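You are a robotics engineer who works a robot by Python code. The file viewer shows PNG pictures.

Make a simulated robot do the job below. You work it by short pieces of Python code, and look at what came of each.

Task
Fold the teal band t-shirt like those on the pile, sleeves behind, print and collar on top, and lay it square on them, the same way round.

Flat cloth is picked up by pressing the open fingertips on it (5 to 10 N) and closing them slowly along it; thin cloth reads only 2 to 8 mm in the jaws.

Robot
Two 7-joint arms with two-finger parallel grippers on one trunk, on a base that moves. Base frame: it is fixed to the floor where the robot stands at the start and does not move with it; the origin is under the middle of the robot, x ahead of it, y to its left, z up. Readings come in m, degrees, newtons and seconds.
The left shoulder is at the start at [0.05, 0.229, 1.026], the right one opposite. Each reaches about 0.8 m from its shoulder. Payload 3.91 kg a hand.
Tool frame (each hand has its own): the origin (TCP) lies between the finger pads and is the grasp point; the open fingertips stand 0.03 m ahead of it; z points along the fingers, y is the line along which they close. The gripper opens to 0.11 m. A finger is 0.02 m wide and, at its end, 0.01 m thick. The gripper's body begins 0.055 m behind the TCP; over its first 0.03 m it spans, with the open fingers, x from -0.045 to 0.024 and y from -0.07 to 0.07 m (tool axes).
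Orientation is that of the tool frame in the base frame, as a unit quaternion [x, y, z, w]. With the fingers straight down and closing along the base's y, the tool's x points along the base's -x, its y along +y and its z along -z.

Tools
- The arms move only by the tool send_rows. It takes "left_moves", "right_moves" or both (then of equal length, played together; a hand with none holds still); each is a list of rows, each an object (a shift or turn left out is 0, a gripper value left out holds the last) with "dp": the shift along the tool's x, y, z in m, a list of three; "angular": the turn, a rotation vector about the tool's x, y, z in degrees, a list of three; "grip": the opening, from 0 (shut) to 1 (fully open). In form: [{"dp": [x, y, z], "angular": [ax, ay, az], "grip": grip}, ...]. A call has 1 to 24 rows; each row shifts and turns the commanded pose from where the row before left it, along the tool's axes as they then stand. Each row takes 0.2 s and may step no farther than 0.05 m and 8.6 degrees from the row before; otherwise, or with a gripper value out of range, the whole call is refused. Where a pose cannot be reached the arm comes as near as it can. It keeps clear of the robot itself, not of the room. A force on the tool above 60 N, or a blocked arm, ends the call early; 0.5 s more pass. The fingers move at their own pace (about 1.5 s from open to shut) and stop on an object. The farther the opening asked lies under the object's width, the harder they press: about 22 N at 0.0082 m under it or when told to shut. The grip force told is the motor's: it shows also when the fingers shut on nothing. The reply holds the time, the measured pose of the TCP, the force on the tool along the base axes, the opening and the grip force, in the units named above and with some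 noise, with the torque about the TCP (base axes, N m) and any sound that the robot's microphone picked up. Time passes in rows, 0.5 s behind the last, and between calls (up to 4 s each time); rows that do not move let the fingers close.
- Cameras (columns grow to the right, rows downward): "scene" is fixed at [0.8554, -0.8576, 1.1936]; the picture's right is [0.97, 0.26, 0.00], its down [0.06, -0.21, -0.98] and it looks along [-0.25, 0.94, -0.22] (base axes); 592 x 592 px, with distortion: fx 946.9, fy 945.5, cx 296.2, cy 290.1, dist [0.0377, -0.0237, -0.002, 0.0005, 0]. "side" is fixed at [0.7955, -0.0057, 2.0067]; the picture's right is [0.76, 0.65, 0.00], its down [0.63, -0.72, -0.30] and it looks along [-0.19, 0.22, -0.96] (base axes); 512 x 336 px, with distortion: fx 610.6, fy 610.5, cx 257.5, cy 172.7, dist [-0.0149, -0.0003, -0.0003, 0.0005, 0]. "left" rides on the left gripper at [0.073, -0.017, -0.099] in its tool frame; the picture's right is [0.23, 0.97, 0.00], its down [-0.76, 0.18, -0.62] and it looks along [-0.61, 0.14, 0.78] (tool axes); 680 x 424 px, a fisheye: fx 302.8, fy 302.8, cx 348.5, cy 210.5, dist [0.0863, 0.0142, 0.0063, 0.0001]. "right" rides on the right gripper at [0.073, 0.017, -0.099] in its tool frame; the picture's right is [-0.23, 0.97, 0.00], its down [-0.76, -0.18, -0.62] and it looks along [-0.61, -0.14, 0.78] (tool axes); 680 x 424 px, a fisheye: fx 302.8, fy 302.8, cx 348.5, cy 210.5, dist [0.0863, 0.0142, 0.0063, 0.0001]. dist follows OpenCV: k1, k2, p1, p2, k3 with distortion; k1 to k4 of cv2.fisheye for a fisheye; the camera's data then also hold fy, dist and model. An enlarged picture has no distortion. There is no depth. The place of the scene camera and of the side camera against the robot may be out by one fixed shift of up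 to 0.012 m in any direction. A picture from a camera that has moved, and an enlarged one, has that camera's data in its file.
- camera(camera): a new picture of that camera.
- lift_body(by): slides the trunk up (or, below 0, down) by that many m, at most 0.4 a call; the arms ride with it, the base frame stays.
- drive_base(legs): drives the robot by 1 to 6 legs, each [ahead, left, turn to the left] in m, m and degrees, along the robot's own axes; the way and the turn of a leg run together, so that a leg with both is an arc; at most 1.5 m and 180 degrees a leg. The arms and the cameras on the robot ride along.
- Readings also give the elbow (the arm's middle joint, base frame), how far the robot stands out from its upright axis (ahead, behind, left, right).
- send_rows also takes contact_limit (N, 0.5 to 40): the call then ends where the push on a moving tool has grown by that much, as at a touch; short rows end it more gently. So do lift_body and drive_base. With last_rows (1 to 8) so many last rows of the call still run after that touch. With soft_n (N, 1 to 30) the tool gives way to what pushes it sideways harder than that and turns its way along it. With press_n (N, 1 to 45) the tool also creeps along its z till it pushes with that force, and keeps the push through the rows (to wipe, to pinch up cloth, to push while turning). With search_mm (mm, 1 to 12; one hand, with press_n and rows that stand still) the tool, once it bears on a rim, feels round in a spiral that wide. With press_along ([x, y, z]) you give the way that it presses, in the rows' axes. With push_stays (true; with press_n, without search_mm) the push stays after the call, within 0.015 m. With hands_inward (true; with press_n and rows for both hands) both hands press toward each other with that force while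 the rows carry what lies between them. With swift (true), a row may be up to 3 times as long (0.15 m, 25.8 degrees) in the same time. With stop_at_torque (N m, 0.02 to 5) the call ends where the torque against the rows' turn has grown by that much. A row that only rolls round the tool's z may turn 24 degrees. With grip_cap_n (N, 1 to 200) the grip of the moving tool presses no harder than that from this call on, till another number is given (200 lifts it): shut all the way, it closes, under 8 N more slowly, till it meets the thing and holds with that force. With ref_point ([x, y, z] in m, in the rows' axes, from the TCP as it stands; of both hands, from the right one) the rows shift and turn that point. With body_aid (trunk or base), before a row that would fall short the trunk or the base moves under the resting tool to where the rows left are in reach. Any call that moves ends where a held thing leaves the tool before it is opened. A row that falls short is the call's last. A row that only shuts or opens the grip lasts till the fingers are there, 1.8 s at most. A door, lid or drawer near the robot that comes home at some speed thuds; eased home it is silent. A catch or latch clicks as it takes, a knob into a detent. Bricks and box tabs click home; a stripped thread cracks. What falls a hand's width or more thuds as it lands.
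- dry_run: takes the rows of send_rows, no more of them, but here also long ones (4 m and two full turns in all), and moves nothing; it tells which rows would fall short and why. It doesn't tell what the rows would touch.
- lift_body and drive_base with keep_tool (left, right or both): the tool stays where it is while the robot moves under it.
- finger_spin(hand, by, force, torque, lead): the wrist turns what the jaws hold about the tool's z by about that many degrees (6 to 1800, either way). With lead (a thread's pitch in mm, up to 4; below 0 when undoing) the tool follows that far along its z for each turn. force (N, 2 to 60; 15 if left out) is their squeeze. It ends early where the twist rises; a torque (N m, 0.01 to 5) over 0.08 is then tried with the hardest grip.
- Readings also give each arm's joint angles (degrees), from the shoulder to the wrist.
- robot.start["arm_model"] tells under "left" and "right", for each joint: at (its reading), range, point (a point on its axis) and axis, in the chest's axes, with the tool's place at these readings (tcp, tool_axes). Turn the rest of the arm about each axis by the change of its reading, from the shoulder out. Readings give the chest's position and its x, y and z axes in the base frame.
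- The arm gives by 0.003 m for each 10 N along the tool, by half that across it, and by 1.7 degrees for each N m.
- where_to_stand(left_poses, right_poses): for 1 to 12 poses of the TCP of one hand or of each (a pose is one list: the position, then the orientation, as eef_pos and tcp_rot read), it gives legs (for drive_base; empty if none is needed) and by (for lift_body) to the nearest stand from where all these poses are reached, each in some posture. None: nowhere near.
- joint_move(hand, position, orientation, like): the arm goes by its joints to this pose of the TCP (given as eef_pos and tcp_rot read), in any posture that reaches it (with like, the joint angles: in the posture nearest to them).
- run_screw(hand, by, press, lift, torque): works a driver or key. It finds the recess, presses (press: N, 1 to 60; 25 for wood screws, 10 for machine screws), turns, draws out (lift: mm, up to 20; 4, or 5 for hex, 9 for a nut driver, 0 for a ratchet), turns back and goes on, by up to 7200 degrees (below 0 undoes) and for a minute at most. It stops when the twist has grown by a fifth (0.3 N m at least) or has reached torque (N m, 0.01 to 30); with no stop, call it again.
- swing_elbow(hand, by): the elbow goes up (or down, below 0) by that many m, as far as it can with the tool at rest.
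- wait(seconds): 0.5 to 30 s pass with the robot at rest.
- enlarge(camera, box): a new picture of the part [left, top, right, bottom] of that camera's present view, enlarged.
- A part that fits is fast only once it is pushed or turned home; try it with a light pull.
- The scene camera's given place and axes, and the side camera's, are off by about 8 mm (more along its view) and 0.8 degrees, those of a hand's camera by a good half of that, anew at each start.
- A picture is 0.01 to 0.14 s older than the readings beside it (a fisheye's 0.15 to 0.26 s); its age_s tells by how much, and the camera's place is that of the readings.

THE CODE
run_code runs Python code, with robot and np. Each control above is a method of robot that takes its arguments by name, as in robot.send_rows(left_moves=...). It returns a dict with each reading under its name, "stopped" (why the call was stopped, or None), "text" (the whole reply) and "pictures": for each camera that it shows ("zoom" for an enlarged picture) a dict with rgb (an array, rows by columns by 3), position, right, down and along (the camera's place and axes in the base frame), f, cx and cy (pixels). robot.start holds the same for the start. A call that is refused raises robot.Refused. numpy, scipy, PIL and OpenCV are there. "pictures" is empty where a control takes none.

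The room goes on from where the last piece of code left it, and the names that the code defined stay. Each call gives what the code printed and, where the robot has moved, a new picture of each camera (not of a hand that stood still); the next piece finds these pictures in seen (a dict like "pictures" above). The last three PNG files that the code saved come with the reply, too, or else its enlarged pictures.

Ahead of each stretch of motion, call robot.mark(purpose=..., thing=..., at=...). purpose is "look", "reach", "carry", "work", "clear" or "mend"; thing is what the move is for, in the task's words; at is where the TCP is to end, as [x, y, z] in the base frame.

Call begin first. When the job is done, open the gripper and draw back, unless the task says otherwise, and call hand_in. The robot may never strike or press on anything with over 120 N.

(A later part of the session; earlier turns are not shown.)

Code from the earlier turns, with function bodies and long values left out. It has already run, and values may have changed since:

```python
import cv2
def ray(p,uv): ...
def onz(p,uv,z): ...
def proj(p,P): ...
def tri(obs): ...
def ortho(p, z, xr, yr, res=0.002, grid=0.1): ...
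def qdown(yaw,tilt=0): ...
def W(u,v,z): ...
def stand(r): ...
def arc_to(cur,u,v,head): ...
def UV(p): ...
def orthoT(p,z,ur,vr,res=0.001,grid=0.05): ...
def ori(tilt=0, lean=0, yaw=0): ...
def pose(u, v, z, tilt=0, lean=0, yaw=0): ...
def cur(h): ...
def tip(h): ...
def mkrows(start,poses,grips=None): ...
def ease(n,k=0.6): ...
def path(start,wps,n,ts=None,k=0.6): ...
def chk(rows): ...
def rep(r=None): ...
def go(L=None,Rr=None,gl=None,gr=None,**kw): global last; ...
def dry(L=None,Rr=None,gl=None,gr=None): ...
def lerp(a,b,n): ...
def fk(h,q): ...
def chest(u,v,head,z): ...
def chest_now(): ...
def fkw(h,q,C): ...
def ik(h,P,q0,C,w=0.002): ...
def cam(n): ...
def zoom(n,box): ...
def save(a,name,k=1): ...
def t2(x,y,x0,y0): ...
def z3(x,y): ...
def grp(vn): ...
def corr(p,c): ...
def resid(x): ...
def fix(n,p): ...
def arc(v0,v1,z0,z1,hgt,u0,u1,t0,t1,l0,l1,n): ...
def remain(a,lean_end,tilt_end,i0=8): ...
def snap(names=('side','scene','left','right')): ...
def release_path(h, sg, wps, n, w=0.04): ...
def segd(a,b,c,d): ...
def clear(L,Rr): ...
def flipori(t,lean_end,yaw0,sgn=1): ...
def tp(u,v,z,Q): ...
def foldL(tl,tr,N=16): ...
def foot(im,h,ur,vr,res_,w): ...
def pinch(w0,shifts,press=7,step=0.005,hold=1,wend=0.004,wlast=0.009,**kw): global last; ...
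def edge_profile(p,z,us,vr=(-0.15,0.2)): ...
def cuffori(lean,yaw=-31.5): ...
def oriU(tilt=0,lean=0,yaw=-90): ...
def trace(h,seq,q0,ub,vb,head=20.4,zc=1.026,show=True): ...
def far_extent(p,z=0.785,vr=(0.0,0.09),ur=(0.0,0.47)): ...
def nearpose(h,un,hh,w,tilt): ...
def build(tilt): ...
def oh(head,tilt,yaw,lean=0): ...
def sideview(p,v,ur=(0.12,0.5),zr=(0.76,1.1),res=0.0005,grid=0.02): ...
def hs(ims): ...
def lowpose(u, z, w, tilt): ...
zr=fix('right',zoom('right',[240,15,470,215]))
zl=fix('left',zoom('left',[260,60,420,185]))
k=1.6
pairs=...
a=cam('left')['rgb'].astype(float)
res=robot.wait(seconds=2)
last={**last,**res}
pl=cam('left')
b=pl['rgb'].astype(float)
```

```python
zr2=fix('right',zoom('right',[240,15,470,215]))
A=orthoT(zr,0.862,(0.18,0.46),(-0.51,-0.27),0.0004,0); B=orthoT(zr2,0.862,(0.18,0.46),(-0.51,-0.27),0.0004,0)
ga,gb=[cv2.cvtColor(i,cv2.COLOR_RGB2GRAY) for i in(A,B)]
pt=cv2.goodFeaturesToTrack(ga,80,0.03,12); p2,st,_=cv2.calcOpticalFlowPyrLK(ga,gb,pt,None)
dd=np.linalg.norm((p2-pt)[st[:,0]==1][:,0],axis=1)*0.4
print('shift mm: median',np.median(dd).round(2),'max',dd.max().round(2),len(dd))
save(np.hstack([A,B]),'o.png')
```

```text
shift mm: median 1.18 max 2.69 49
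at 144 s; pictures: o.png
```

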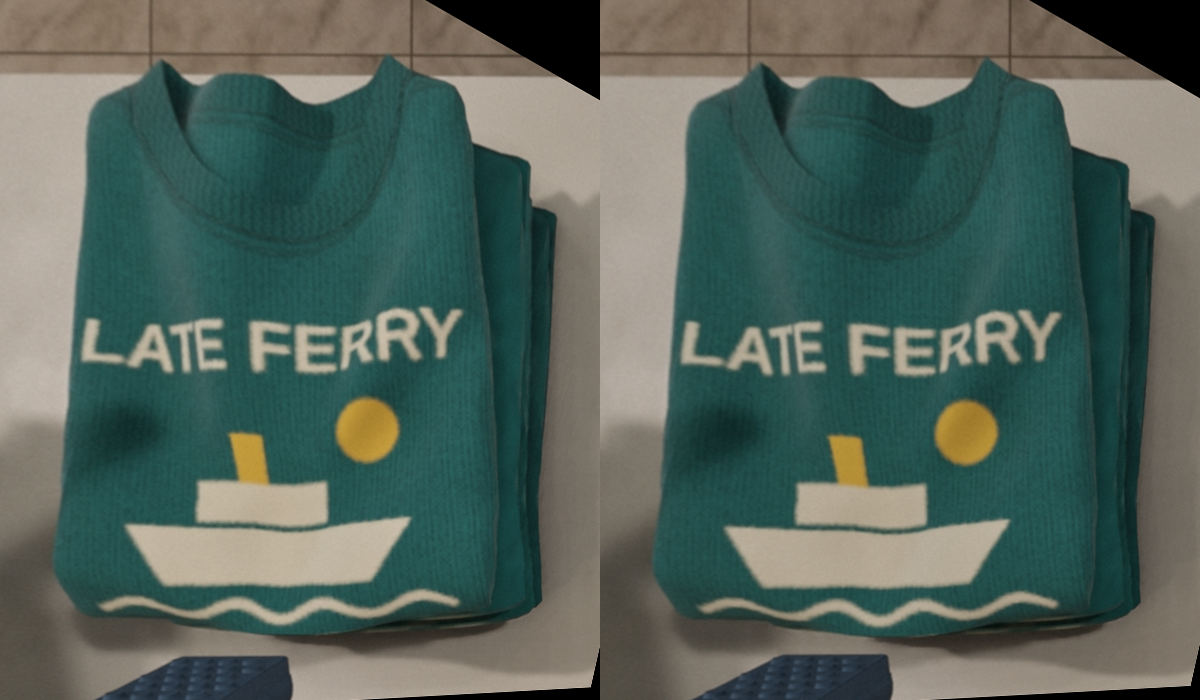

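Request:
hand_in()

```text
Handed in.
```

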